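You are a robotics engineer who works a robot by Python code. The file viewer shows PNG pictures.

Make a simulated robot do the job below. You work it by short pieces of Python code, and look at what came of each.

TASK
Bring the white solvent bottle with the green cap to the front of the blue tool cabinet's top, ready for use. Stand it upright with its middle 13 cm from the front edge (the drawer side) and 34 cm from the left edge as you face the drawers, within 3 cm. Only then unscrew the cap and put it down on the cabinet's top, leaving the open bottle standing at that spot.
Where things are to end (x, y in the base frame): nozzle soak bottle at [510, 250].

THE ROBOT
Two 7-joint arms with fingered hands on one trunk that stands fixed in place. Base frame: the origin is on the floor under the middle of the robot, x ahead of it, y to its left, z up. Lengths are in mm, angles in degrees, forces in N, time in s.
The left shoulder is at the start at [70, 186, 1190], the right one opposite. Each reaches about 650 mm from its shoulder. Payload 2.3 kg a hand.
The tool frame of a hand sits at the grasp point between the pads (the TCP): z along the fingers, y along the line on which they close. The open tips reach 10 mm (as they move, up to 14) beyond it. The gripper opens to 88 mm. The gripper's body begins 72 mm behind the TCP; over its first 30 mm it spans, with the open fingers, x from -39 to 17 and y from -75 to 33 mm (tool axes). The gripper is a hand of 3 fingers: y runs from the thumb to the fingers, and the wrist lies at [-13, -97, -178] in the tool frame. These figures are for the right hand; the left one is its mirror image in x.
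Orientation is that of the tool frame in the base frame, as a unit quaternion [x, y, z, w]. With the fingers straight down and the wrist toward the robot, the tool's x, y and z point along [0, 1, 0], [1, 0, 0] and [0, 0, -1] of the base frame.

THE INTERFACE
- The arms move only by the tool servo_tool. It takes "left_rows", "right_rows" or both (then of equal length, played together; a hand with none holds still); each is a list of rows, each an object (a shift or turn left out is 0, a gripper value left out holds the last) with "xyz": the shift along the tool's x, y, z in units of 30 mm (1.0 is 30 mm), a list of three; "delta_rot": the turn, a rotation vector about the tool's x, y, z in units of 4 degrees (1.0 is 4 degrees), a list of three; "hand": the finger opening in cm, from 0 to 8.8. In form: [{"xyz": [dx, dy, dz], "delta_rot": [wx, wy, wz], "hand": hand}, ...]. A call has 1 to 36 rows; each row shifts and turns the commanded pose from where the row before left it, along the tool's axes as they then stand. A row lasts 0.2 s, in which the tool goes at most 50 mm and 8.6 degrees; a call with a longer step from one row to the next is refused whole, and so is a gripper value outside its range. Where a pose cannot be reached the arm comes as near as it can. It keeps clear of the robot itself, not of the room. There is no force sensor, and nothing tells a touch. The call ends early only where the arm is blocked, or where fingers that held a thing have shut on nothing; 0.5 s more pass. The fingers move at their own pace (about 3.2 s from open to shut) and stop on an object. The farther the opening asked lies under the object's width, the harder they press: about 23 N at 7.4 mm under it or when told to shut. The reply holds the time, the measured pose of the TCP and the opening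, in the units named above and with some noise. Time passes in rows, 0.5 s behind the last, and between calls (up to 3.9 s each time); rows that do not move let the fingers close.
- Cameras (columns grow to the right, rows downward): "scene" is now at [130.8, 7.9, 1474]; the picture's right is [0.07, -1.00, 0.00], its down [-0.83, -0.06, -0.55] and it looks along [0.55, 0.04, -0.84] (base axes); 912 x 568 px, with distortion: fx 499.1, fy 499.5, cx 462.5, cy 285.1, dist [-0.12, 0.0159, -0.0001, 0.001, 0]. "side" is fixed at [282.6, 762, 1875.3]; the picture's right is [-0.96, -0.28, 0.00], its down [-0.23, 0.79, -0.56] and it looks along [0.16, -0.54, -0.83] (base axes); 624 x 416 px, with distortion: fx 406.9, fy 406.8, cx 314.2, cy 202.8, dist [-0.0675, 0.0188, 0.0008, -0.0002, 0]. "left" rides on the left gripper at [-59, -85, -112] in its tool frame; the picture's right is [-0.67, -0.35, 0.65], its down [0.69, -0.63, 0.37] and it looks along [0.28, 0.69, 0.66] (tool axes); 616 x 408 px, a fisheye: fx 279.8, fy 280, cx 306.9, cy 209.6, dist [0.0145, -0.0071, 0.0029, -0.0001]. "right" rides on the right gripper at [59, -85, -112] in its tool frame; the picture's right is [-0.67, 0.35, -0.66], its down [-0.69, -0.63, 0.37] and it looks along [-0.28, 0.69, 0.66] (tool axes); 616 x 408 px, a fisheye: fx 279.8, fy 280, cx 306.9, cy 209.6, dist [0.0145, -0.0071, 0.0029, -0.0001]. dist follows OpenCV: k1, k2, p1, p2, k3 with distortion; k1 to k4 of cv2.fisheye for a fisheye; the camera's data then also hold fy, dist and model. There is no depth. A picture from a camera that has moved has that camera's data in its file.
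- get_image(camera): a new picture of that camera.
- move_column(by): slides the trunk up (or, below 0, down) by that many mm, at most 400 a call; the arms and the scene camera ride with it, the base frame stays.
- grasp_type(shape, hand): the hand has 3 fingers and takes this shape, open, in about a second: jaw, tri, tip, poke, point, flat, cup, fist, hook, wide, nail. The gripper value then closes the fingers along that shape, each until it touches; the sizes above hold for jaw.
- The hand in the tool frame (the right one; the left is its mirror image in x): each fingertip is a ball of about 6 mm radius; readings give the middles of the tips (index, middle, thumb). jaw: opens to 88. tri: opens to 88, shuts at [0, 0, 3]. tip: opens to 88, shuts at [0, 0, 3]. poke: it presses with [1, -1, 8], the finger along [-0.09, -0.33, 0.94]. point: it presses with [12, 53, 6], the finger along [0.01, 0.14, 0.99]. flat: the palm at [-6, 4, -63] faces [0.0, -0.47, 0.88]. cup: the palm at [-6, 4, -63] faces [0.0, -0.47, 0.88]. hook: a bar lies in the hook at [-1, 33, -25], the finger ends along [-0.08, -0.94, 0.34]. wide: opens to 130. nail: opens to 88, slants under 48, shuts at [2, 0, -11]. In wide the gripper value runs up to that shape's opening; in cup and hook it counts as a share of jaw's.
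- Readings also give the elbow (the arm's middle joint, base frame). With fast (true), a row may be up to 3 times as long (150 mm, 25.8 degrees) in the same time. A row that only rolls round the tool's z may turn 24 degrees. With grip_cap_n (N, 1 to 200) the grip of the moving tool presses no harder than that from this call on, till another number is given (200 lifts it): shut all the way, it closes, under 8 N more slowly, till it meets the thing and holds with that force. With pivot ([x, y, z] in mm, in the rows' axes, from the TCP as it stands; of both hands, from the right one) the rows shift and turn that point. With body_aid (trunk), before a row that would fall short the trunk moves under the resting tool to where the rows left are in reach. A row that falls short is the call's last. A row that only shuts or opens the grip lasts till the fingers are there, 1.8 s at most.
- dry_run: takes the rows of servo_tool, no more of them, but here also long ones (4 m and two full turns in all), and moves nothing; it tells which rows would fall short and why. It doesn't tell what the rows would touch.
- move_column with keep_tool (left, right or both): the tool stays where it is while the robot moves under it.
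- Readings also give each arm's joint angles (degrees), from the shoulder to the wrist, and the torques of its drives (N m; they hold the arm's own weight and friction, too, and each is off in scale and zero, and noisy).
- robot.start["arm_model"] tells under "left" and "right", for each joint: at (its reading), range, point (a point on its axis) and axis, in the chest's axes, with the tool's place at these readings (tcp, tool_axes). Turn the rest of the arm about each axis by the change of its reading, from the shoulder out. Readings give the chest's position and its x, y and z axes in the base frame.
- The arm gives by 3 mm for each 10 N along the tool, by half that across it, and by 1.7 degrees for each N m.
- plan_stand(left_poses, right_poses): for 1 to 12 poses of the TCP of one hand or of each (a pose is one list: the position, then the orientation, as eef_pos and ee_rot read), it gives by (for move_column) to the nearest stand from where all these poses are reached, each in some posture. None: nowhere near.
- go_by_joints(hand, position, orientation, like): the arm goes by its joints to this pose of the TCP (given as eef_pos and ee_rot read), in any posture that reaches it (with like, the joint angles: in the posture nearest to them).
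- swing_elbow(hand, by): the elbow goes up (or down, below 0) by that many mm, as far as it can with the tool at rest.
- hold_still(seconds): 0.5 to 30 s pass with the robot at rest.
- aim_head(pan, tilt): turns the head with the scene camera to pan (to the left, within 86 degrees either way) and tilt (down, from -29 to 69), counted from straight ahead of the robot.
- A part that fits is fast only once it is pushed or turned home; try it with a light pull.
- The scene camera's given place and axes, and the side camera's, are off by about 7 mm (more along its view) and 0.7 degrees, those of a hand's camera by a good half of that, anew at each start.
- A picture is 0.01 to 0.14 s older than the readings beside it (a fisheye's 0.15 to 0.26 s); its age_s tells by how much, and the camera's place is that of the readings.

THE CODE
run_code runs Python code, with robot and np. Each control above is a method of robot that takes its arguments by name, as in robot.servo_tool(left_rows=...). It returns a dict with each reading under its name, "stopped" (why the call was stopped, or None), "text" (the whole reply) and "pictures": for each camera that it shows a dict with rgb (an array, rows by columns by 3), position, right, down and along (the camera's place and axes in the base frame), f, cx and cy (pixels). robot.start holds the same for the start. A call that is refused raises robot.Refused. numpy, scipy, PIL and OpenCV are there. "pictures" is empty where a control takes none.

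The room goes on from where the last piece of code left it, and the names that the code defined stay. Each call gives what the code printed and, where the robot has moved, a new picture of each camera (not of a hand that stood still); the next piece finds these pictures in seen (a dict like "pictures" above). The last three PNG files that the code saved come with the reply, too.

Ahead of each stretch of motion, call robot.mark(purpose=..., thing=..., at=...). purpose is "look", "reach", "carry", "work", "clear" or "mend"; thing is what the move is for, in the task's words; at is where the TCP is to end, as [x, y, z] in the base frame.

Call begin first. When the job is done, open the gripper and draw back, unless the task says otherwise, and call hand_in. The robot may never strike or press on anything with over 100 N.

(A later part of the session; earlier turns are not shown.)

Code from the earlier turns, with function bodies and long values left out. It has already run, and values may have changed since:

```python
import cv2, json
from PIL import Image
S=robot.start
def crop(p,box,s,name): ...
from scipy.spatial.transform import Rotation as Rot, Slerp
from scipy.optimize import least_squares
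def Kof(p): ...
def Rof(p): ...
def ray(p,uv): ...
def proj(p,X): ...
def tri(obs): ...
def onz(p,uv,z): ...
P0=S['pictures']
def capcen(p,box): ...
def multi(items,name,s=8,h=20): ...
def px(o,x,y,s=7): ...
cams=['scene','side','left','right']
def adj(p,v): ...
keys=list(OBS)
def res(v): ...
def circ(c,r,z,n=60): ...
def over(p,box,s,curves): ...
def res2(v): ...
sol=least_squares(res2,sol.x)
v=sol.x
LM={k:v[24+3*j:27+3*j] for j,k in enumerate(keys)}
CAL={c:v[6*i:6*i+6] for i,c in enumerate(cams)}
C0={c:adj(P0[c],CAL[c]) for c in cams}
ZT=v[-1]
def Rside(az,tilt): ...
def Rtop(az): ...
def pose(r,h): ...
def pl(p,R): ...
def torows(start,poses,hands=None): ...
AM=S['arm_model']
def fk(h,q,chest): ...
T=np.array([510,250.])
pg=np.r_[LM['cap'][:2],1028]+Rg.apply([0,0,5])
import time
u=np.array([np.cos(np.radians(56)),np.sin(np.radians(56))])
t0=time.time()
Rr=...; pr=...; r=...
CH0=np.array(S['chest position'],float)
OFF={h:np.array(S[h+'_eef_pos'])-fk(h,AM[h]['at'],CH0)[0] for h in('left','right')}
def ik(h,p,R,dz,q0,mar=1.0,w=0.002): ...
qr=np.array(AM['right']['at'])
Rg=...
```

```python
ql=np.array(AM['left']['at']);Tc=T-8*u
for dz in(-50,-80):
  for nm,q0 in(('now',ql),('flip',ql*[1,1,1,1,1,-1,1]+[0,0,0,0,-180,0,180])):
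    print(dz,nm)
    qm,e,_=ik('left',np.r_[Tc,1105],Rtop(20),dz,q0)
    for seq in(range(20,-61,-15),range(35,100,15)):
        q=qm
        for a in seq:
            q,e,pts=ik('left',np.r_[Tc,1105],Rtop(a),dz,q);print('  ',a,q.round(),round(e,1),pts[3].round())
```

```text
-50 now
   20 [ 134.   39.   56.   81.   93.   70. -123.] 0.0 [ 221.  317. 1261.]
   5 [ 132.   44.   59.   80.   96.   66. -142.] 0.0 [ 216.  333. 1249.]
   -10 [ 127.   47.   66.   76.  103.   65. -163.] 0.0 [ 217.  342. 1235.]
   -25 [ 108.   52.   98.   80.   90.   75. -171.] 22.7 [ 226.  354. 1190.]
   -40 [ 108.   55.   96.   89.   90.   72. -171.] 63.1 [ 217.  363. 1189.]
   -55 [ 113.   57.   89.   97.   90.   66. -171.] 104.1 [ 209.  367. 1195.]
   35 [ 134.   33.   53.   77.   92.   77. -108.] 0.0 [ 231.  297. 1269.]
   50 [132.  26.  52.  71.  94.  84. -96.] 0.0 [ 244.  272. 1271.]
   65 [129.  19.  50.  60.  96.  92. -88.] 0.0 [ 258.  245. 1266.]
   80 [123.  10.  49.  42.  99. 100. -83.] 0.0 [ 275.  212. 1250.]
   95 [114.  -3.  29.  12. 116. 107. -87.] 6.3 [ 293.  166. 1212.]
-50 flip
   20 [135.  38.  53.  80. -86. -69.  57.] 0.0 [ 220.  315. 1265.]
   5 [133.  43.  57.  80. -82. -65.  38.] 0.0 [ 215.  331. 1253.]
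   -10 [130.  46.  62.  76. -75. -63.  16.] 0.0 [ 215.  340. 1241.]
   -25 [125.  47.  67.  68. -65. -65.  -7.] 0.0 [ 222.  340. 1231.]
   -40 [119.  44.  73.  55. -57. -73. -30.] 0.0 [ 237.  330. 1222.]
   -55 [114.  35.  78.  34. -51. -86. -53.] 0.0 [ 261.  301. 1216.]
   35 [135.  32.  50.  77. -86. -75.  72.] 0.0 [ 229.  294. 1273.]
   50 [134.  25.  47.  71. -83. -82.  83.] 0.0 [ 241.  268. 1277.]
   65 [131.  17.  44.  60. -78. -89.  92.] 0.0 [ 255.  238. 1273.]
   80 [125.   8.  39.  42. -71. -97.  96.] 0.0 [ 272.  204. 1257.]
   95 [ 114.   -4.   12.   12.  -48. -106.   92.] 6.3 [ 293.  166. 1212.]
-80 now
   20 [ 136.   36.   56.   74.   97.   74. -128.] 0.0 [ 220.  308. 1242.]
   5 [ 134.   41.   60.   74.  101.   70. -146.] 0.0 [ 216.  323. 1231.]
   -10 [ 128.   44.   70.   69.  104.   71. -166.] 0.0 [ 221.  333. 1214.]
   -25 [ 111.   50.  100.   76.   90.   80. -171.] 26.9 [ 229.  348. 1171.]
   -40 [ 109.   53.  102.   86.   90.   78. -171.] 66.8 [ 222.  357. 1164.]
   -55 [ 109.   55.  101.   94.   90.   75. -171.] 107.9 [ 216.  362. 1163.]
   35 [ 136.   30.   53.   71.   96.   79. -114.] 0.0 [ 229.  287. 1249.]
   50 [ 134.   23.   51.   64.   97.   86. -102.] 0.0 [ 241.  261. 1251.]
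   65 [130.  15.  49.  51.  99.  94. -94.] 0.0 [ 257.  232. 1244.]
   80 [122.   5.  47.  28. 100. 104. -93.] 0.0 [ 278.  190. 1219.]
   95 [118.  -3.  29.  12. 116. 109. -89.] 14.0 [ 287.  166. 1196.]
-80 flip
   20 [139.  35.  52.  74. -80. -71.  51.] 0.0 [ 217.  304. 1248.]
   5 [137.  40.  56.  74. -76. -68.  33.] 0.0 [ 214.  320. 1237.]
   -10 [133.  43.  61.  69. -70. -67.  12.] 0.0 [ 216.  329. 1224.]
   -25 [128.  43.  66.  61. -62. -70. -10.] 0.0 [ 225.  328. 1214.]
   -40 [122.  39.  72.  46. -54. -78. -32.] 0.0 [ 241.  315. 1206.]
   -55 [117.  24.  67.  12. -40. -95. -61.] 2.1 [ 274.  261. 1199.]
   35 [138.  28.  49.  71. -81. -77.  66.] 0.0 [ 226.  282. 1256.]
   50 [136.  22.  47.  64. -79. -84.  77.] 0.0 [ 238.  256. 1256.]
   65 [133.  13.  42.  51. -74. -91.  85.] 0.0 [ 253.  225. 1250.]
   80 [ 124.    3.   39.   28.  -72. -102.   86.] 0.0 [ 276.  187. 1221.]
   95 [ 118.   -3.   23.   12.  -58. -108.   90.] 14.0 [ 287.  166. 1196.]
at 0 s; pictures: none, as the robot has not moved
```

```python
def ss(t): return t*t*(3-2*t)
def bez(P,t):
    P=[np.array(p,float) for p in P]
    while len(P)>1: P=[(1-t)*a+t*b for a,b in zip(P[:-1],P[1:])]
    return P[0]
def path(P,Ra,Rb,n,rot_end=1.0,ease=ss):
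    sl=Slerp([0,1],Rot.concatenate([Ra,Rb]))
    return [(bez(P,ease(i/n)),sl(ease(min(1,i/n/rot_end)))) for i in range(1,n+1)]
Z=np.array([0,0,1.])
pR,RR=pose(S,'right');pL,RL=pose(S,'left')
for dz in(50,70,85,100):
  for az,off in((76,0),(76,6),(76,12),(82,6),(70,6)):
    Rg=Rside(58,15);pg=np.r_[610,89,1035+dz]+Rg.apply([0,0,2]);Rr=Rside(az,15);pr=np.r_[T-off*u,1035+dz]+Rr.apply([0,0,2])
    pre=pg-Rg.apply([0,0,70])
    ps=path([pR,pre-Rg.apply([0,0,60]),pre],RR,Rg,16)+path([pre,pg],Rg,Rg,5)+path([pg,pg+35*Z,pr+35*Z,pr],Rg,Rr,13)
    print(dz,az,off,robot.dry_run(right_rows=torows((pR,RR),ps))['text'].split('\n')[0][:260])
for dz in(-70,-100):
  for tilt in(-30,-15,0,15,30):
    Rt=lambda a:Rtop(a)*Rot.from_euler('y',tilt,degrees=True)
    qm,e,_=ik('left',np.r_[Tc,1105],Rt(20),dz,ql,mar=3);out=[]
    for st in(-5,5):
        q=qm;a=20
        while True:
            q2,e,_=ik('left',np.r_[Tc,1105],Rt(a+st),dz,q,mar=3)
            if e>0.5 or q2[3]<30: break
            q=q2;a+=st
        out.append((a,q.round()))
    print(dz,tilt,out)
```

```text
50 76 0 every row is in reach
50 76 6 every row is in reach
50 76 12 every row is in reach
50 82 6 every row is in reach
50 70 6 every row is in reach
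70 76 0 every row is in reach
70 76 6 every row is in reach
70 76 12 every row is in reach
70 82 6 every row is in reach
70 70 6 every row is in reach
85 76 0 every row is in reach
85 76 6 every row is in reach
85 76 12 every row is in reach
85 82 6 every row is in reach
85 70 6 every row is in reach
100 76 0 every row is in reach
100 76 6 every row is in reach
100 76 12 every row is in reach
100 82 6 every row is in reach
100 70 6 every row is in reach
-70 -30 [(-5, array([ 118.,   53.,   77.,   61.,  124.,   67., -168.])), (125, array([120.,   2.,  46.,  36.,  97., 111., -31.]))]
-70 -15 [(-10, array([ 114.,   49.,   90.,   63.,  105.,   75., -169.])), (105, array([124.,   6.,  45.,  38., 102., 105., -57.]))]
-70 0 [(-10, array([ 127.,   46.,   71.,   72.,  102.,   70., -165.])), (80, array([123.,   7.,  48.,  34., 100., 103., -89.]))]
-70 15 [(-15, array([ 133.,   42.,   63.,   79.,   95.,   67., -165.])), (55, array([ 122.,    6.,   50.,   33.,   96.,   99., -118.]))]
-70 30 [(-25, array([ 139.,   42.,   54.,   90.,   88.,   61., -168.])), (40, array([ 120.,    2.,   48.,   31.,   92.,   98., -137.]))]
-100 -30 [(-5, array([ 121.,   49.,   79.,   54.,  124.,   72., -169.])), (120, array([125.,   2.,  45.,  37.,  97., 109., -37.]))]
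-100 -15 [(-5, array([ 128.,   45.,   72.,   60.,  115.,   72., -166.])), (100, array([127.,   5.,  45.,  35., 102., 105., -65.]))]
-100 0 [(-10, array([ 128.,   42.,   74.,   64.,  104.,   75., -169.])), (70, array([128.,   9.,  49.,  37., 100., 100., -99.]))]
-100 15 [(-10, array([ 136.,   37.,   62.,   73.,   98.,   72., -164.])), (45, array([ 127.,    9.,   51.,   37.,   96.,   96., -127.]))]
-100 30 [(-20, array([ 139.,   38.,   58.,   84.,   90.,   68., -168.])), (30, array([ 127.,    7.,   50.,   42.,   92.,   95., -141.]))]
at 0 s; pictures: scene, side
```

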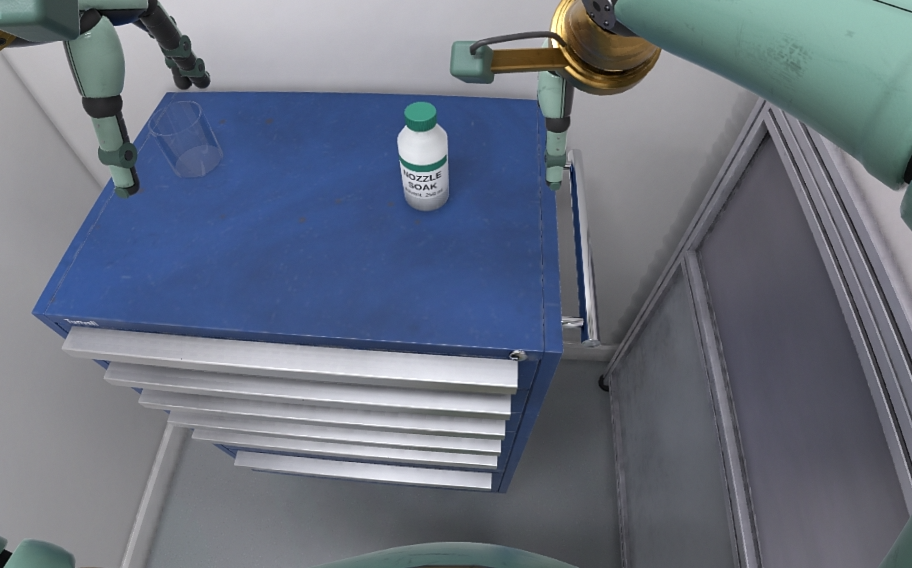

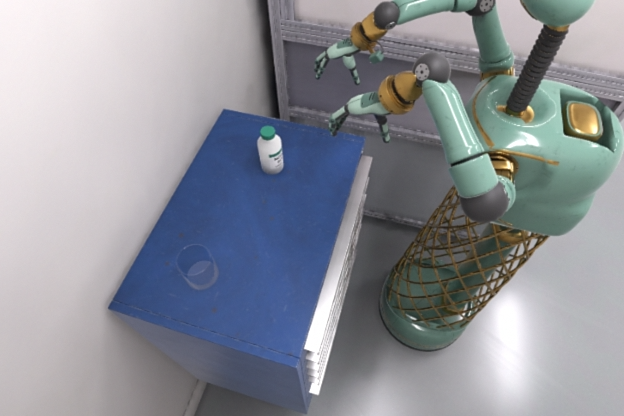

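```python
Rg=Rside(58,15);pg=np.r_[610,89,1035]+Rg.apply([0,0,2]);pre=pg-Rg.apply([0,0,65])
robot.mark(purpose='reach',thing='white solvent bottle with the green cap',at=[float(x) for x in pg])
r=robot.move_column(by=-60);print(r['text'])
pR,RR=pose(r,'right')
ps=path([pR,pre-Rg.apply([0,0,60]),pre],RR,Rg,15)
print('clearance',min(np.linalg.norm((p+R.apply(t))[:2]-[610,89])-31 for p,R in ps for t in([0,60,9],[0,45,9],[0,-45,9])))
rows=torows((pR,RR),ps,[8.8]*15)
d=robot.dry_run(right_rows=rows);print(d['text'])
if d['text'].startswith('every'):
    r=robot.servo_tool(right_rows=rows);print(r['text']);print(pre,Rg.as_quat())
```

```text
time_s: 1.3
left_eef_pos: [356.5, 209.7, 1232.0]
left_ee_rot: [0.707, 0.707, -0.002, 0.0]
left_width: 87.5
left_shape: jaw
left_fingertips: [[-4.6, 49.3, 1.6], [9.2, 49.1, 2.9], [0.6, -49.4, 0.9]]
left_joint angles: [161.6, 47.6, 68.3, 92.0, 112.7, 94.0, -139.2]
left_joint torques: [2.36, -2.45, 1.58, -1.25, -0.29, -0.33, 0.12]
left_elbow: [132.3, 341.1, 1288.1]
right_eef_pos: [463.1, -44.0, 1143.6]
right_ee_rot: [0.707, 0.707, -0.001, -0.001]
right_width: 87.5
right_shape: jaw
right_fingertips: [[5.5, 48.6, 2.1], [-8.9, 50.0, 3.9], [0.3, -49.6, 1.0]]
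right_joint angles: [156.6, -1.8, 31.6, 77.4, -34.5, -51.3, 41.5]
right_joint torques: [4.66, 1.05, 0.42, -2.18, -0.13, 0.44, 0.09]
right_elbow: [179.0, -167.0, 1328.4]
trunk travel left (down, up): [-688.0, 152.0]
chest position: [4.8, 2.6, 1129.7]
chest axes: [[1.0, 0.0, -0.0038], [0.0, 1.0, -0.0015], [0.0038, 0.0015, 1.0]]
head pan, tilt: [4.1, 56.4]
clearance 37.88878746732091
every row is in reach
right fingertips at the last pose, as now bent (base frame): [[620.0, 13.0, 1055.0], [620.0, 10.0, 1042.0], [535.0, 63.0, 1051.0]]
time_s: 5.5
left_eef_pos: [356.9, 210.0, 1231.5]
left_ee_rot: [0.707, 0.707, -0.002, 0.0]
left_width: 87.5
left_shape: jaw
left_fingertips: [[-4.6, 49.3, 1.6], [9.2, 49.1, 2.9], [0.6, -49.4, 0.9]]
left_joint angles: [161.7, 47.7, 68.3, 92.3, 112.7, 94.1, -139.0]
left_joint torques: [2.68, -3.33, 1.83, -1.55, -0.21, -0.28, 0.04]
left_elbow: [129.6, 341.6, 1289.6]
right_eef_pos: [578.0, 35.3, 1051.8]
right_ee_rot: [0.694, 0.386, 0.531, -0.296]
right_width: 87.5
right_shape: jaw
right_fingertips: [[5.5, 48.6, 2.1], [-8.9, 50.0, 3.9], [0.3, -49.6, 1.0]]
right_joint angles: [124.4, -10.6, 18.7, 86.5, 1.5, 40.4, 70.0]
right_joint torques: [6.3, 1.29, 0.58, -2.23, -0.02, 0.57, -0.01]
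right_elbow: [267.1, -135.5, 1236.0]
right joints allow a turn about the tool's z of: [90.0, -90.0]
trunk travel left (down, up): [-688.0, 152.0]
chest position: [4.8, 1.4, 1130.3]
chest axes: [[1.0, 0.0, -0.0046], [0.0, 1.0, -0.0019], [0.0046, 0.0019, 1.0]]
head pan, tilt: [4.1, 56.4]
[ 577.75   37.39 1051.31] [ 0.69  0.38  0.53 -0.3 ]
at 6 s; pictures: scene, right, left, side
```

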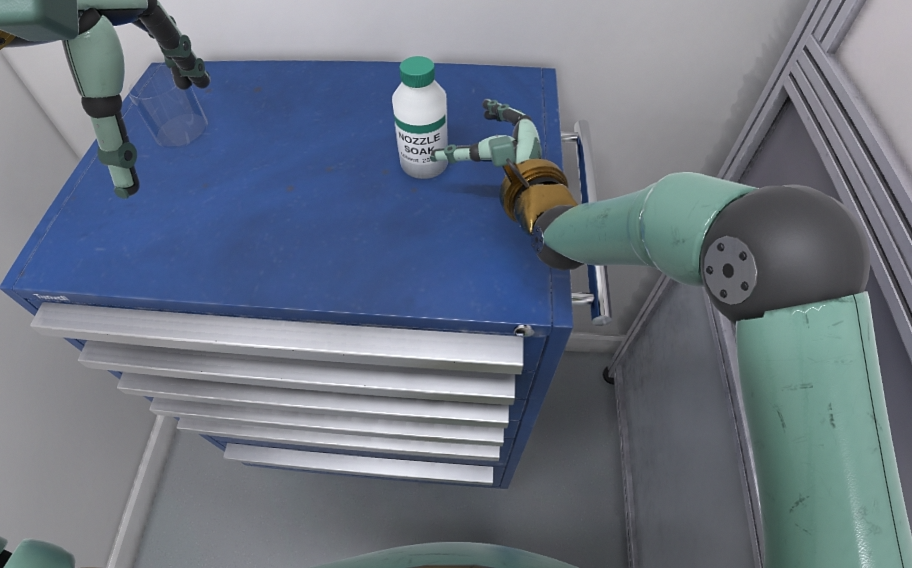

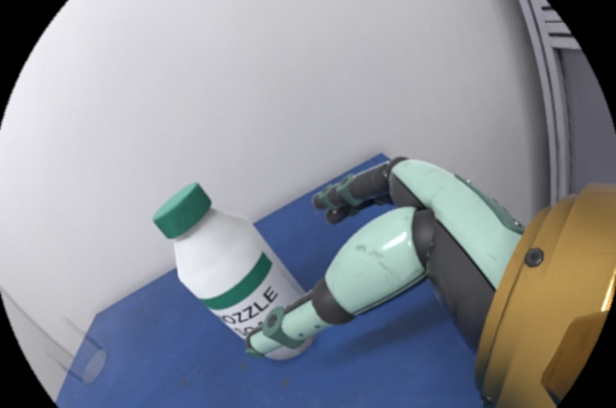

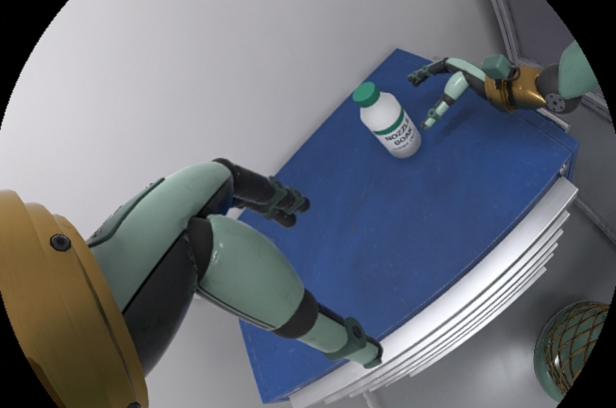

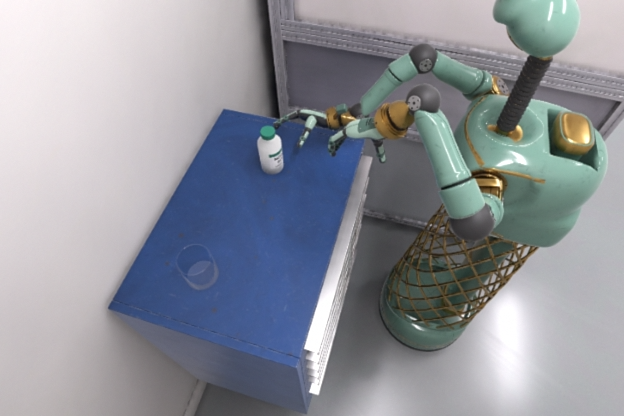

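```python
P1=dict(seen);r1=r;C1={c:adj(P1[c],CAL[c]) for c in cams}
B=LM['cap'];H=B[2]
def tips(r,h):
    p,R=pose(r,h);return [(p+R.apply(t))[None] for t in r[h+'_fingertips']]
cur=[circ(B,19,H),circ(B,19,H-15),circ(B,31,ZT),circ(B,31,ZT+102)]+tips(r,'right')
Image.fromarray(over(C1['right'],(130,160,370,380),5,cur)).save('a.png')
Image.fromarray(over(C1['scene'],(370,45,550,195),6,cur)).save('b.png')
Image.fromarray(over(C1['left'],(340,55,470,170),7,cur)).save('c.png')
```

```text
at 6 s; pictures: a.png, b.png, c.png
```

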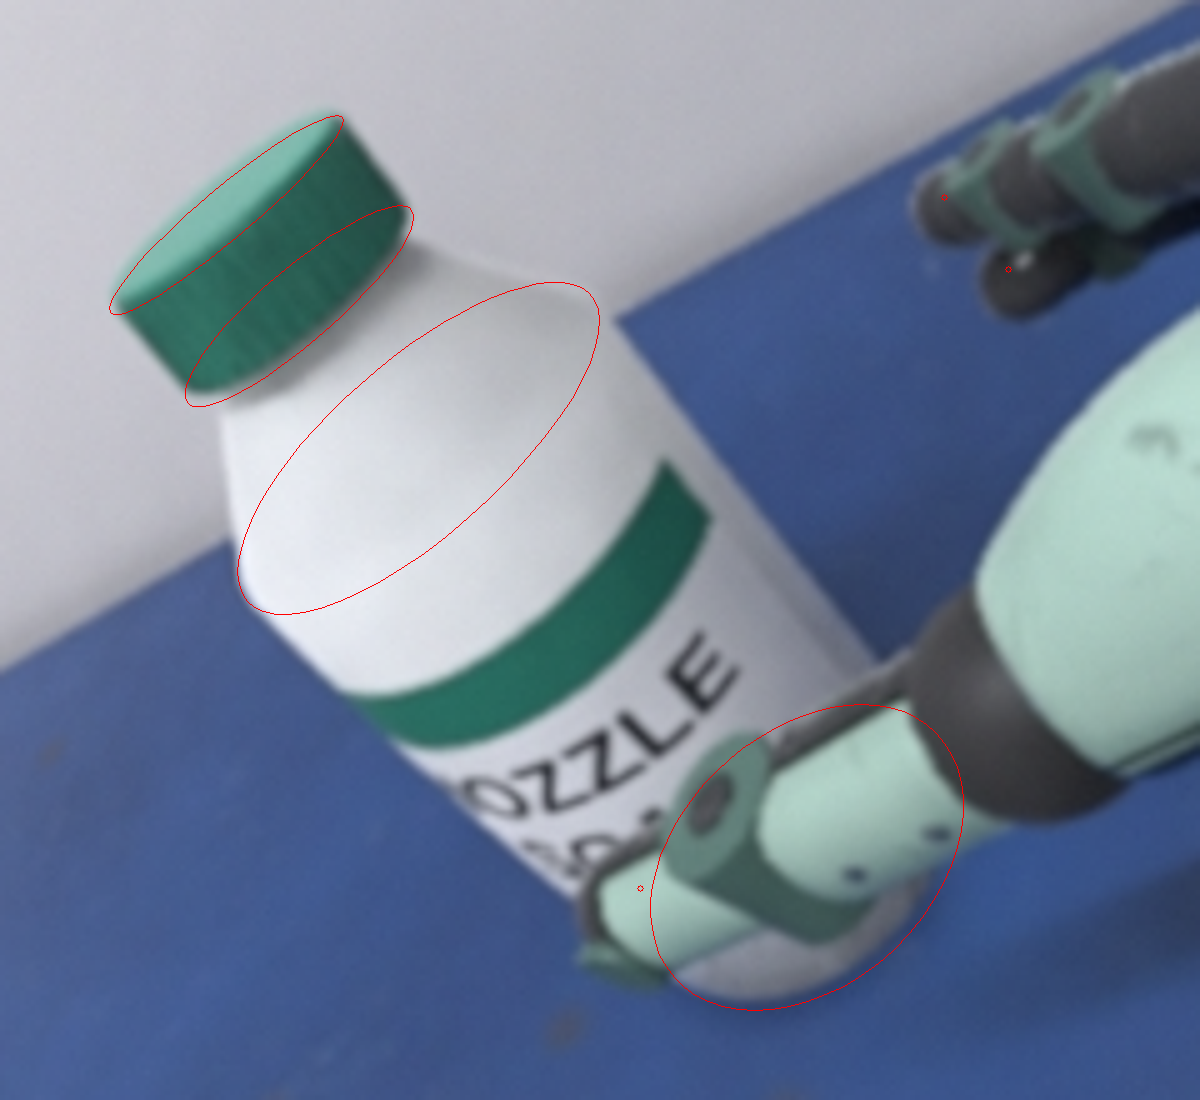

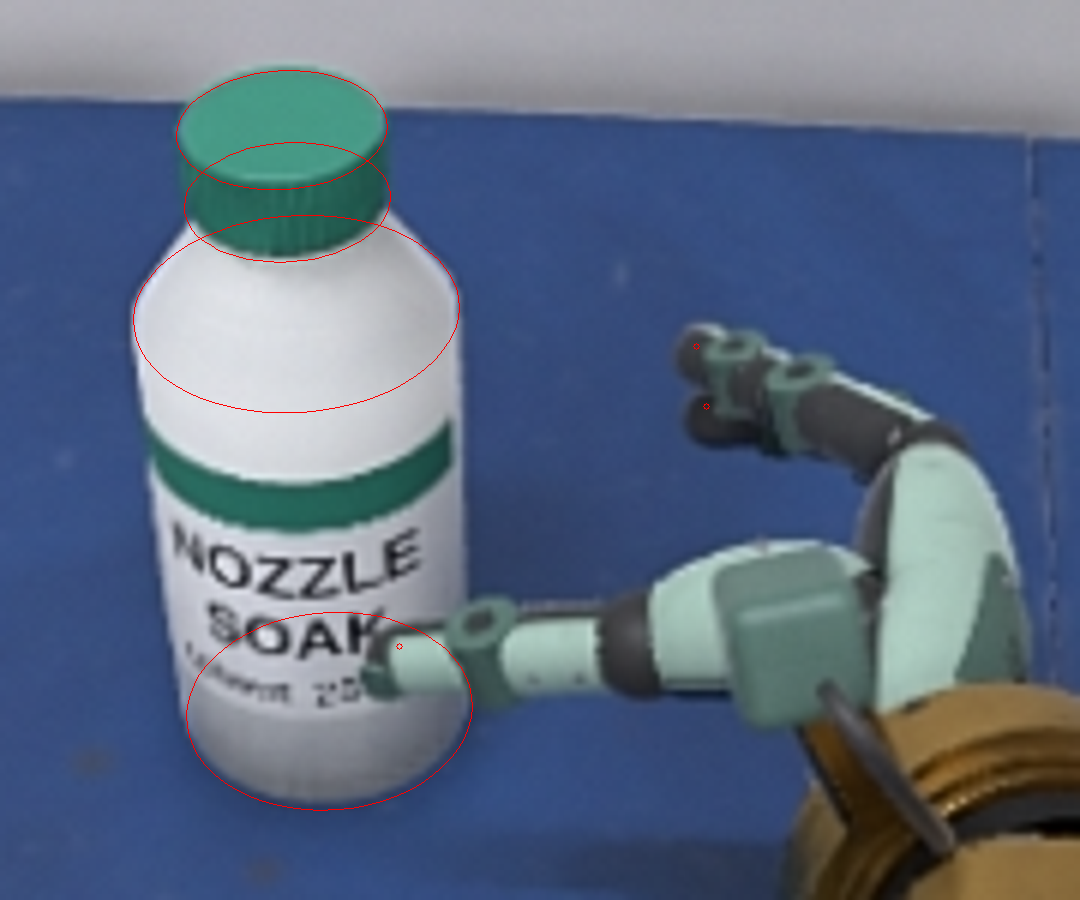

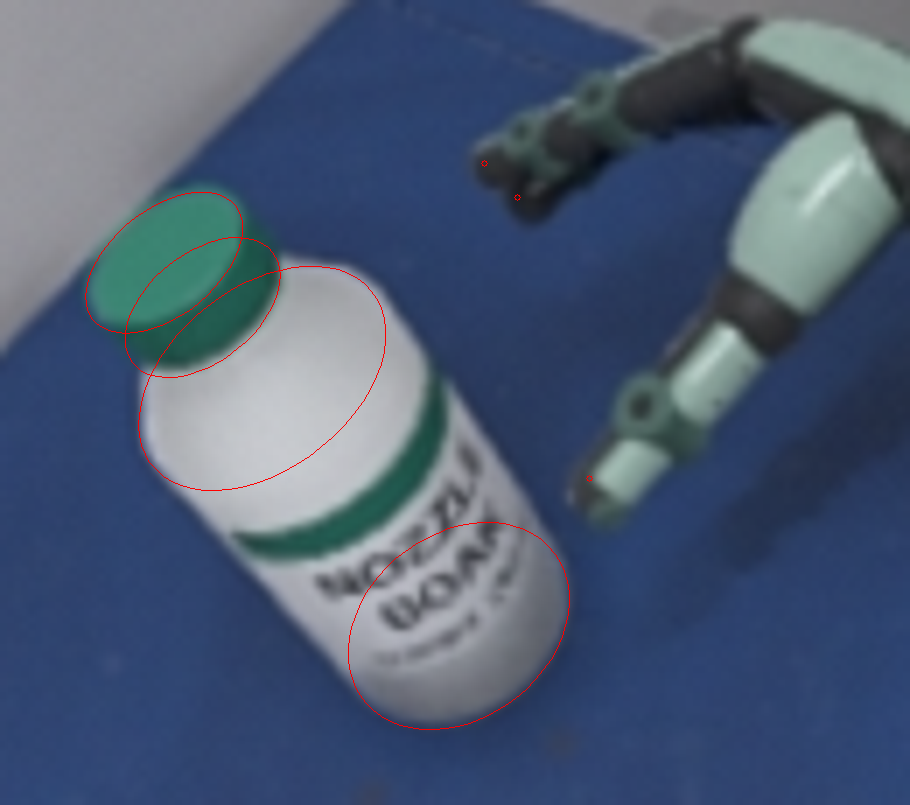

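```python
def brief(r,hs=('left','right')):
    print('t',r['time_s'],'stopped',r['stopped'],'chest',r['chest position'])
    for h in hs:
        p,R=pose(r,h);M=R.as_matrix()
        print(h,p,'yaz %.1f yel %.1f zel %.1f'%(np.degrees(np.arctan2(M[1,1],M[0,1])),np.degrees(np.arcsin(M[2,1])),np.degrees(np.arcsin(M[2,2]))),'w',r[h+'_width'],r[h+'_fingertips'],'\n   q',r[h+'_joint angles'],'tq',r[h+'_joint torques'])
    for k in r:
        if k not in S and 'allow a turn' not in k: print('  *',k,r[k])
pg=np.r_[610,89,1040.]
robot.mark(purpose='reach',thing='white solvent bottle with the green cap',at=[float(x) for x in pg])
pR,RR=pose(r,'right')
rows=torows((pR,RR),path([pR,pg],RR,Rg,5),[8.8,8.8,8.8,8.4,7.8])+[{'hand':5.0}]
r=robot.servo_tool(right_rows=rows);brief(r,['right'])
```

```text
t 8.9 stopped None chest [5.5, 2.5, 1130.5]
right [ 611.1   89.6 1039.2] yaz -32.2 yel 0.3 zel -15.0 w 53.5 [[4.9, 33.3, 3.2], [-9.7, 33.7, 3.4], [0.1, -35.2, 1.6]] 
   q [109.5, -14.6, 27.7, 60.0, 14.1, 31.1, 48.1] tq [6.22, 1.24, 0.79, -1.97, -0.03, 0.32, 0.01]
at 9 s; pictures: scene, right, side
```

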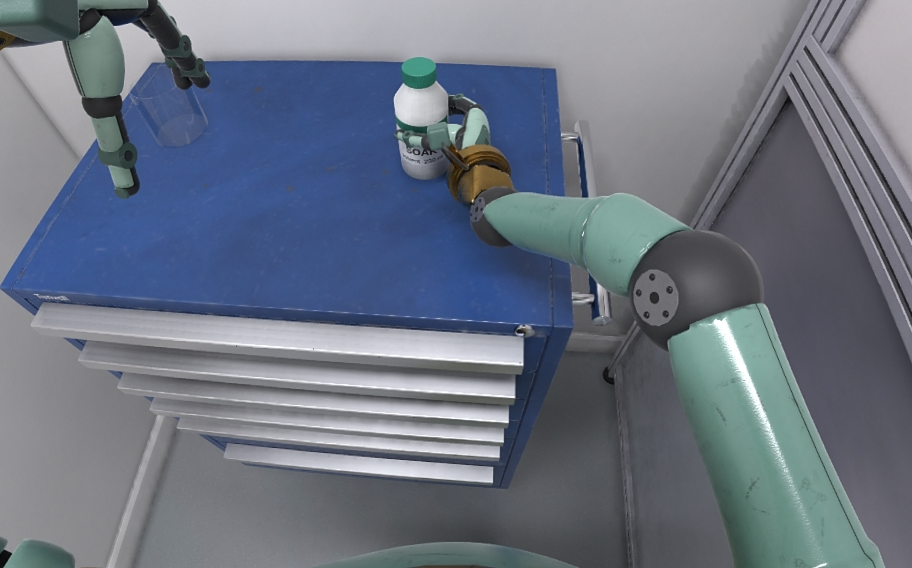

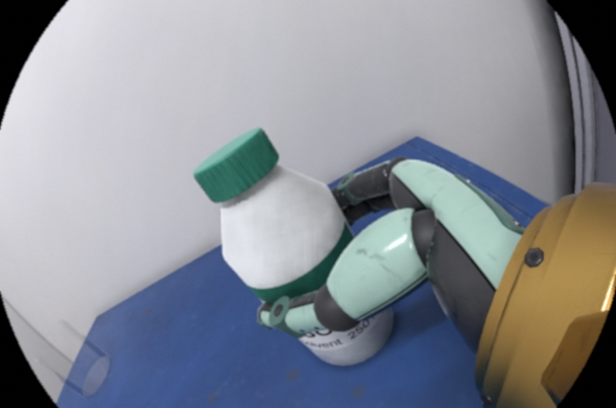

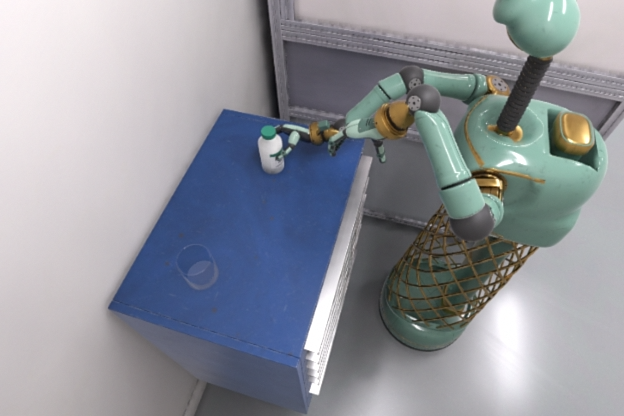

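```python
P2=dict(seen);r2=r;C2={c:adj(P2[c],CAL[c]) for c in P2}
from scipy.spatial import ConvexHull
def capcontour(p,X,s=4):
    uv=proj(p,np.r_[circ(X,27,X[2]+8),circ(X,27,X[2]-22)]);x0,y0=np.maximum(uv.min(0).astype(int),0);x1,y1=uv.max(0).astype(int)+1
    im=cv2.resize(p['rgb'][y0:y1,x0:x1].astype(np.float32),None,fx=s,fy=s,interpolation=cv2.INTER_CUBIC)
    g=cv2.GaussianBlur(im[...,1]-im[...,0],(0,0),1.5)
    loc=cv2.dilate(g,np.ones((5*s,5*s),np.uint8))
    m=((g>0.5*loc)&(g>24)&(im[...,1]>im[...,2]-12)&(im[...,0]<0.8*im[...,1])).astype(np.uint8)
    cs,_=cv2.findContours(m,cv2.RETR_EXTERNAL,cv2.CHAIN_APPROX_NONE);c=max(cs,key=cv2.contourArea)[:,0,:]
    c=c[::max(1,len(c)//80)];return (c+.5)/s-.5+[x0,y0]
def sdist(pts,uv):
    E=ConvexHull(uv).equations;return (pts@E[:,:2].T+E[:,2]).max(1)
def fitcap(ps,X,rad=18.8,hh=14.5,free=False):
    cs=[capcontour(p,X) for p in ps]
    def f(v):
        a,b=(v[3],v[4]) if free else (rad,hh)
        return np.concatenate([sdist(c,proj(p,np.r_[circ(v,a,v[2]),circ(v,a,v[2]-b)])) for p,c in zip(ps,cs)])
    s=least_squares(f,np.r_[X,rad,hh] if free else X,loss='cauchy',f_scale=0.6,diff_step=1e-5);return s.x,np.median(np.abs(s.fun))
print('before',fitcap([C1['right'],C1['scene'],C1['left'],C1['side'],C0['right'],C0['left']],B,free=True))
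print('before',fitcap([C1['right'],C1['scene'],C1['side']],B))
B2,e=fitcap([C2['right'],C2['scene'],C2['side']],B);print('now',B2,e)
def bot(B,r=None,base=None):
    b=B if base is None else base
    return [circ(B,18.8,B[2]),circ(B,18.8,B[2]-14.5),circ(b,30,ZT+1),circ(B,31,ZT+103)]+(tips(r,'right')+tips(r,'left') if r else [])
Image.fromarray(over(C2['right'],(180,115,420,380),4,bot(B2,r))).save('a.png')
Image.fromarray(np.hstack([over(C2['scene'],(370,45,500,195),5,bot(B2,r)),over(C2['side'],(240,110,315,185),10,bot(B2,r))])).save('b.png')
pR,RR=pose(r,'right');Rr=Rside(75,15);pr=np.r_[T-2*u,1040]
ps=path([pg,pg+45*Z,pr+45*Z,pr+4*Z],Rg,Rr,14)
print(robot.dry_run(right_rows=torows((pg,Rg),ps+[(pr-3*Z,Rr)]))['text'])
```

```text
before (array([ 610.41,   88.69, 1109.25,   18.15,   14.91]), np.float64(0.29134501708347216))
before (array([ 610.28,   88.53, 1109.01]), np.float64(0.22338650046469866))
now [ 608.21   87.65 1109.25] 0.31788306080784423
every row is in reach
right fingertips at the last pose, as now bent (base frame): [[541.0, 244.0, 1041.0], [541.0, 241.0, 1027.0], [475.0, 260.0, 1036.0]]
at 9 s; pictures: scene, side, a.png, b.png
```

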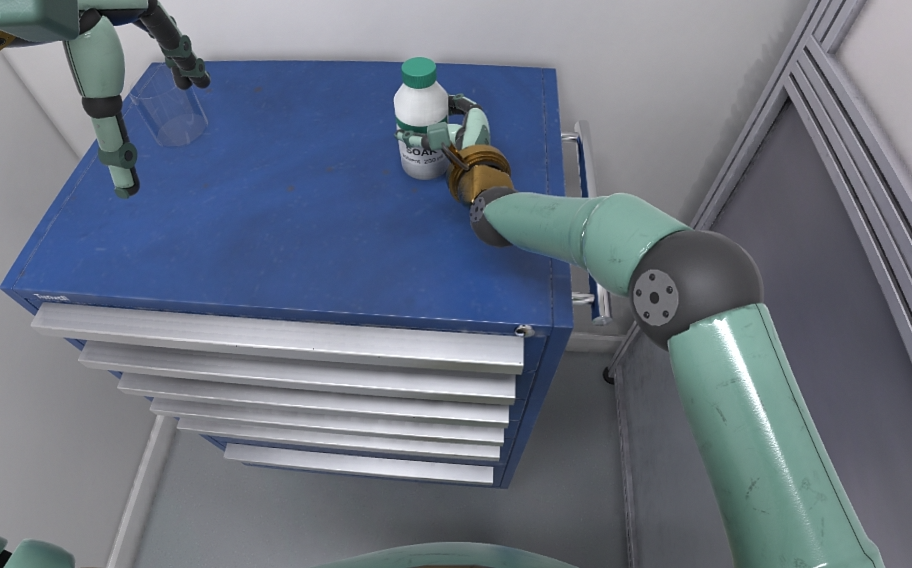

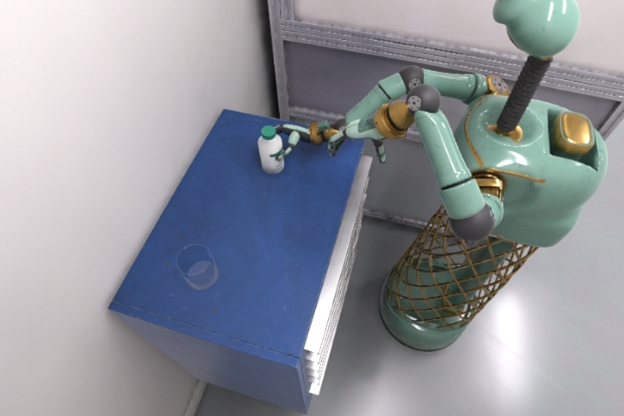

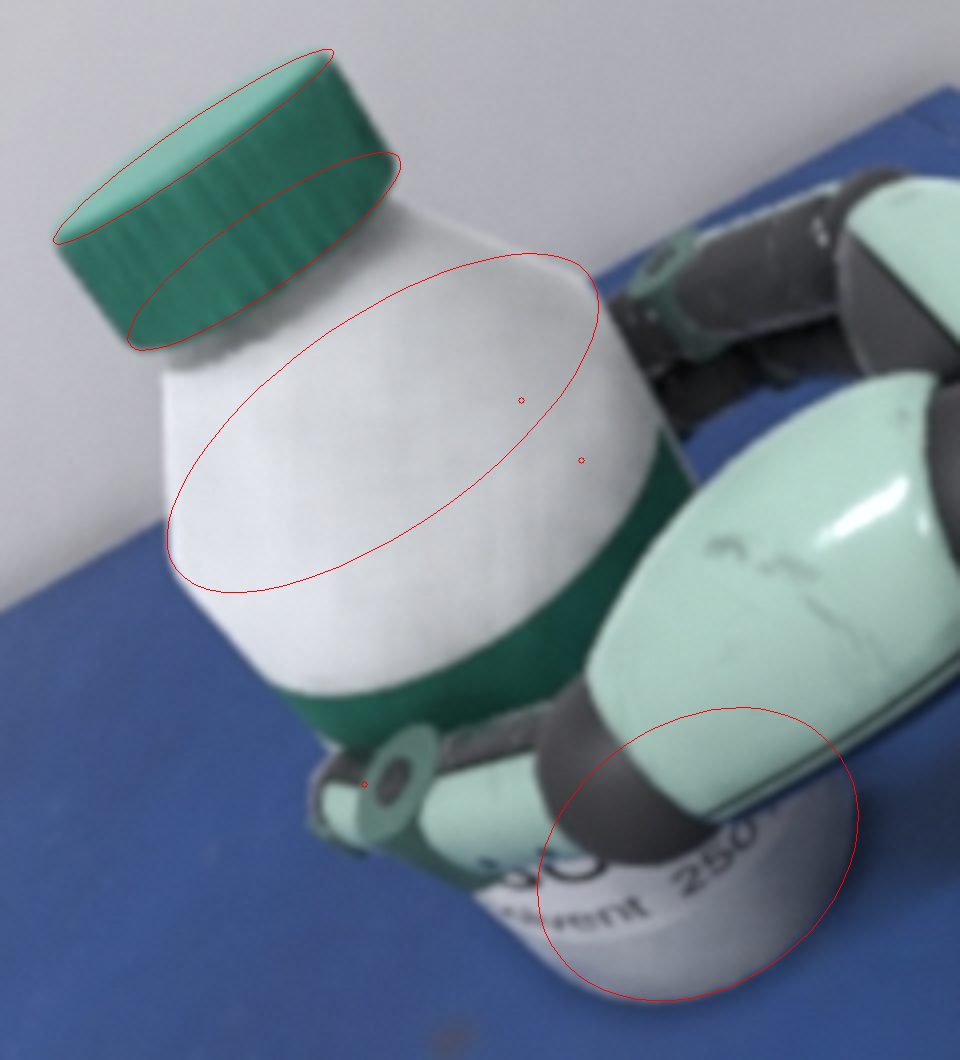

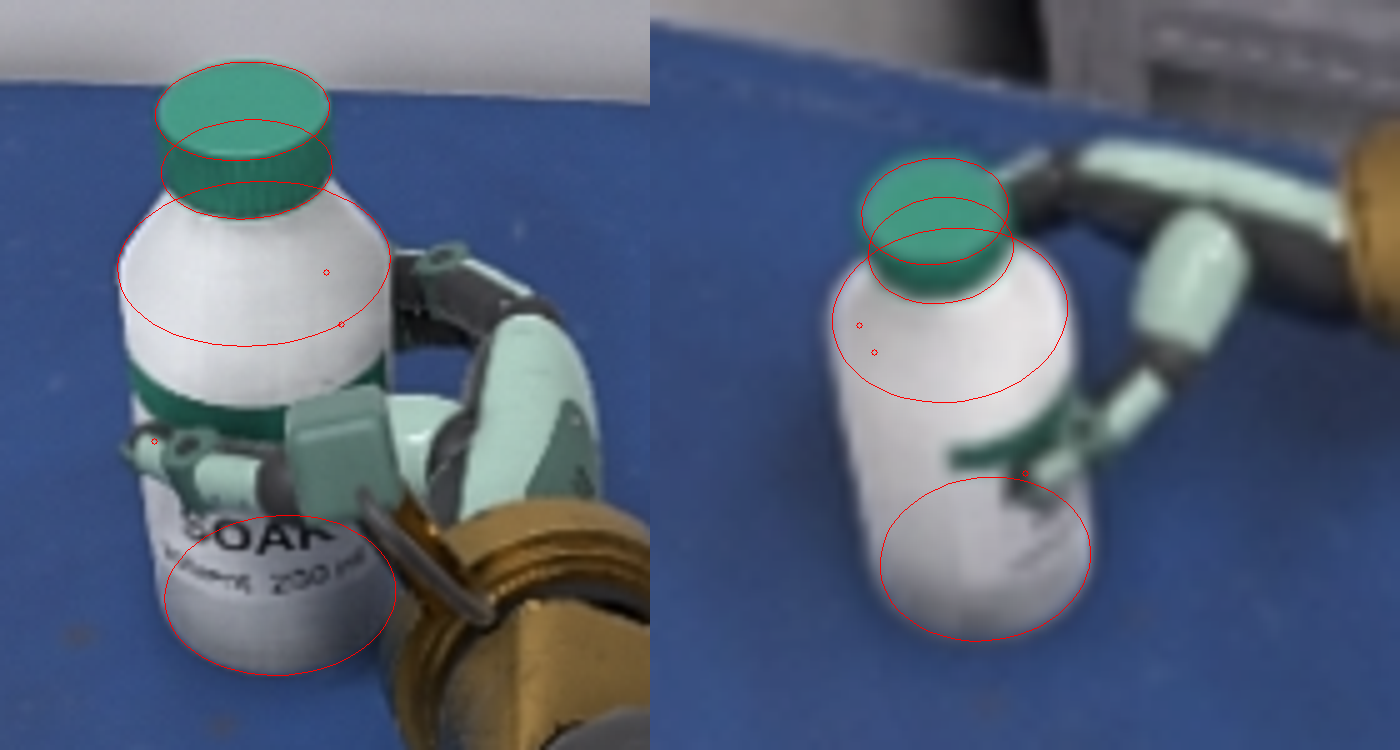

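```python
pr=np.r_[T,1039.]
robot.mark(purpose='carry',thing='white solvent bottle with the green cap',at=[float(x) for x in pr])
pR,RR=pose(r,'right');Rr=Rot.from_euler('z',17,degrees=True)*RR
ps=path([pR,pR+45*Z,pr+45*Z,pr],RR,Rr,16)
rows=torows((pR,RR),ps)
d=robot.dry_run(right_rows=rows);print(d['text'])
if d['text'].startswith('every'):
    r=robot.servo_tool(right_rows=rows);brief(r)
def snap(cs=cams):
    return {c:adj(robot.get_image(camera=c)['pictures'][c],CAL[c]) for c in cs}
```

```text
every row is in reach
right fingertips at the last pose, as now bent (base frame): [[541.0, 245.0, 1045.0], [541.0, 241.0, 1031.0], [475.0, 261.0, 1040.0]]
t 13.2 stopped None chest [5.6, 4.2, 1129.9]
left [ 357.9  208.1 1231.2] yaz -0.0 yel -0.2 zel -89.8 w 87.5 [[-4.6, 49.3, 1.6], [9.2, 49.1, 2.9], [0.6, -49.4, 0.9]] 
   q [161.7, 47.5, 68.4, 92.6, 112.7, 93.9, -138.6] tq [2.99, -2.68, 1.93, -1.39, -0.2, -0.25, 0.07]
right [ 508.3  249.8 1040.5] yaz -15.4 yel 0.1 zel -14.7 w 53.3 [[4.9, 33.3, 3.2], [-9.7, 33.7, 3.4], [0.1, -35.2, 1.6]] 
   q [93.8, -22.1, 64.9, 52.2, 12.5, 33.0, 7.2] tq [7.26, 0.23, 2.57, -1.11, -0.37, 0.31, 0.05]
at 13 s; pictures: scene, right, side
```

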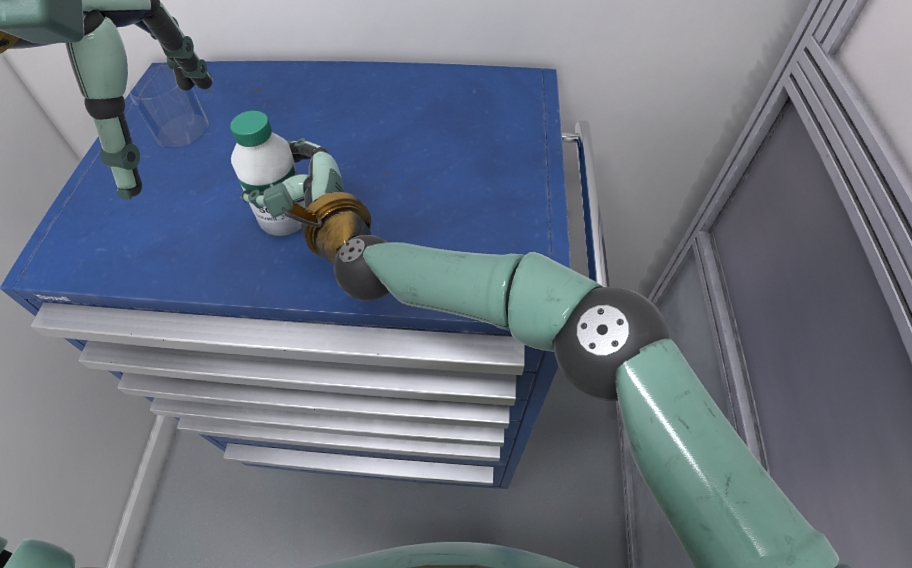

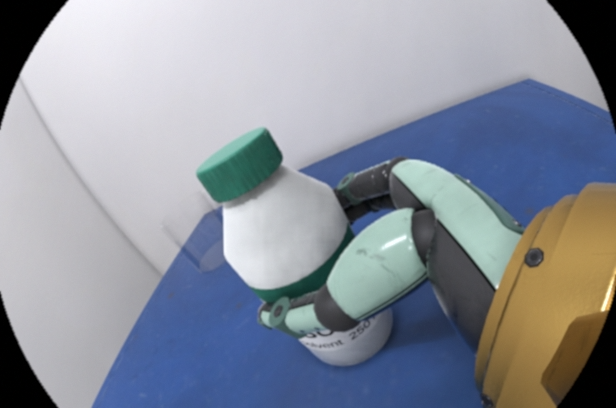

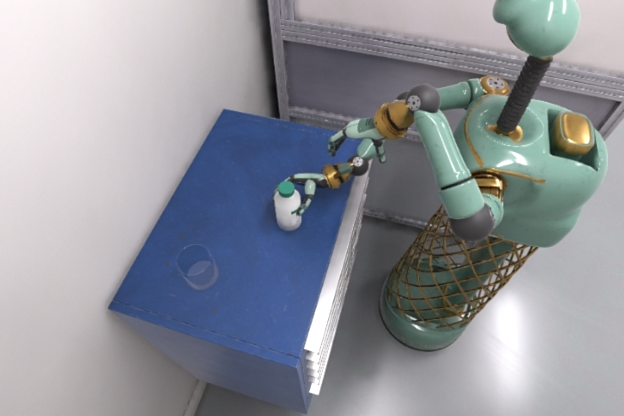

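```python
C3=snap();r3=r
B3,e=fitcap([C3[c] for c in cams],np.r_[506,248,1109.]);print(B3,e)
for pair in(('scene','side'),('left','right'),('left','side'),('right','scene')): print(pair,fitcap([C3[c] for c in pair],B3))
def box(p,X,h):
    u_,v_=proj(p,X)[0].astype(int);return (u_-h,v_-h,u_+h,v_+h)
Image.fromarray(over(C3['right'],(180,115,420,380),4,bot(B3,r))).save('a.png')
Image.fromarray(np.hstack([over(C3['scene'],box(C3['scene'],B3-70*Z,75),5,bot(B3,r)),over(C3['left'],box(C3['left'],B3-50*Z,75),5,bot(B3,r))])).save('b.png')
pL,RL=pose(r,'left')
for tilt in(0,-10,-15):
  for a0,a1 in((-10,80),(-5,95),(-8,105)):
    Rt=lambda a:Rtop(a)*Rot.from_euler('y',tilt,degrees=True)
    g=B3-4*Z
    ps=path([pL,g+110*Z,g],RL,Rt(a0),10)+path([g,g],Rt(a0),Rt(a1),12)+[(g+25*Z,Rt(a1)),(g,Rt(a1))]+path([g,g],Rt(a1),Rt(a0),12)
    print(tilt,a0,a1,robot.dry_run(left_rows=torows((pL,RL),ps))['text'].split('\n')[0][:250])
```

```text
[ 508.05  245.81 1109.9 ] 0.46342411973949993
('scene', 'side') (array([ 508.02,  245.43, 1110.47]), np.float64(0.3155393526424177))
('left', 'right') (array([ 506.94,  245.48, 1109.95]), np.float64(0.5121110857219406))
('left', 'side') (array([ 507.31,  245.97, 1109.77]), np.float64(0.3656540642997044))
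('right', 'scene') (array([ 509.24,  246.09, 1109.47]), np.float64(0.45247440528510197))
0 -10 80 left hand would fall short: row 23 (row 23: the arm is stretched; short by 8.0 mm and 0.0 degrees; another posture of the arm reaches the last pose; with body_aid the robot looks for a place from which the rows are in reach)
0 -5 95 left hand would fall short: row 21, 22, 23, 24, 25, 26 (row 21: the arm is stretched; short by 3.0 mm and 7.0 degrees; another posture of the arm reaches the last pose; with body_aid the robot looks for a place from which the rows are in reach)
0 -8 105 left hand would fall short: row 19, 20, 21, 22, 23, 24, 25, 26, 27 (row 19: the arm is stretched; short by 1.0 mm and 3.0 degrees; another posture of the arm reaches the last pose; with body_aid the robot looks for a place from which the rows are in 
-10 -10 80 every row is in reach
-10 -5 95 every row is in reach
-10 -8 105 left hand would fall short: row 23, 24 (row 23: the arm is stretched; short by 23.0 mm and 2.0 degrees; another posture of the arm reaches the last pose; with body_aid the robot looks for a place from which the rows are in reach)
-15 -10 80 every row is in reach
-15 -5 95 every row is in reach
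-15 -8 105 every row is in reach
at 13 s; pictures: scene, side, a.png, b.png
```

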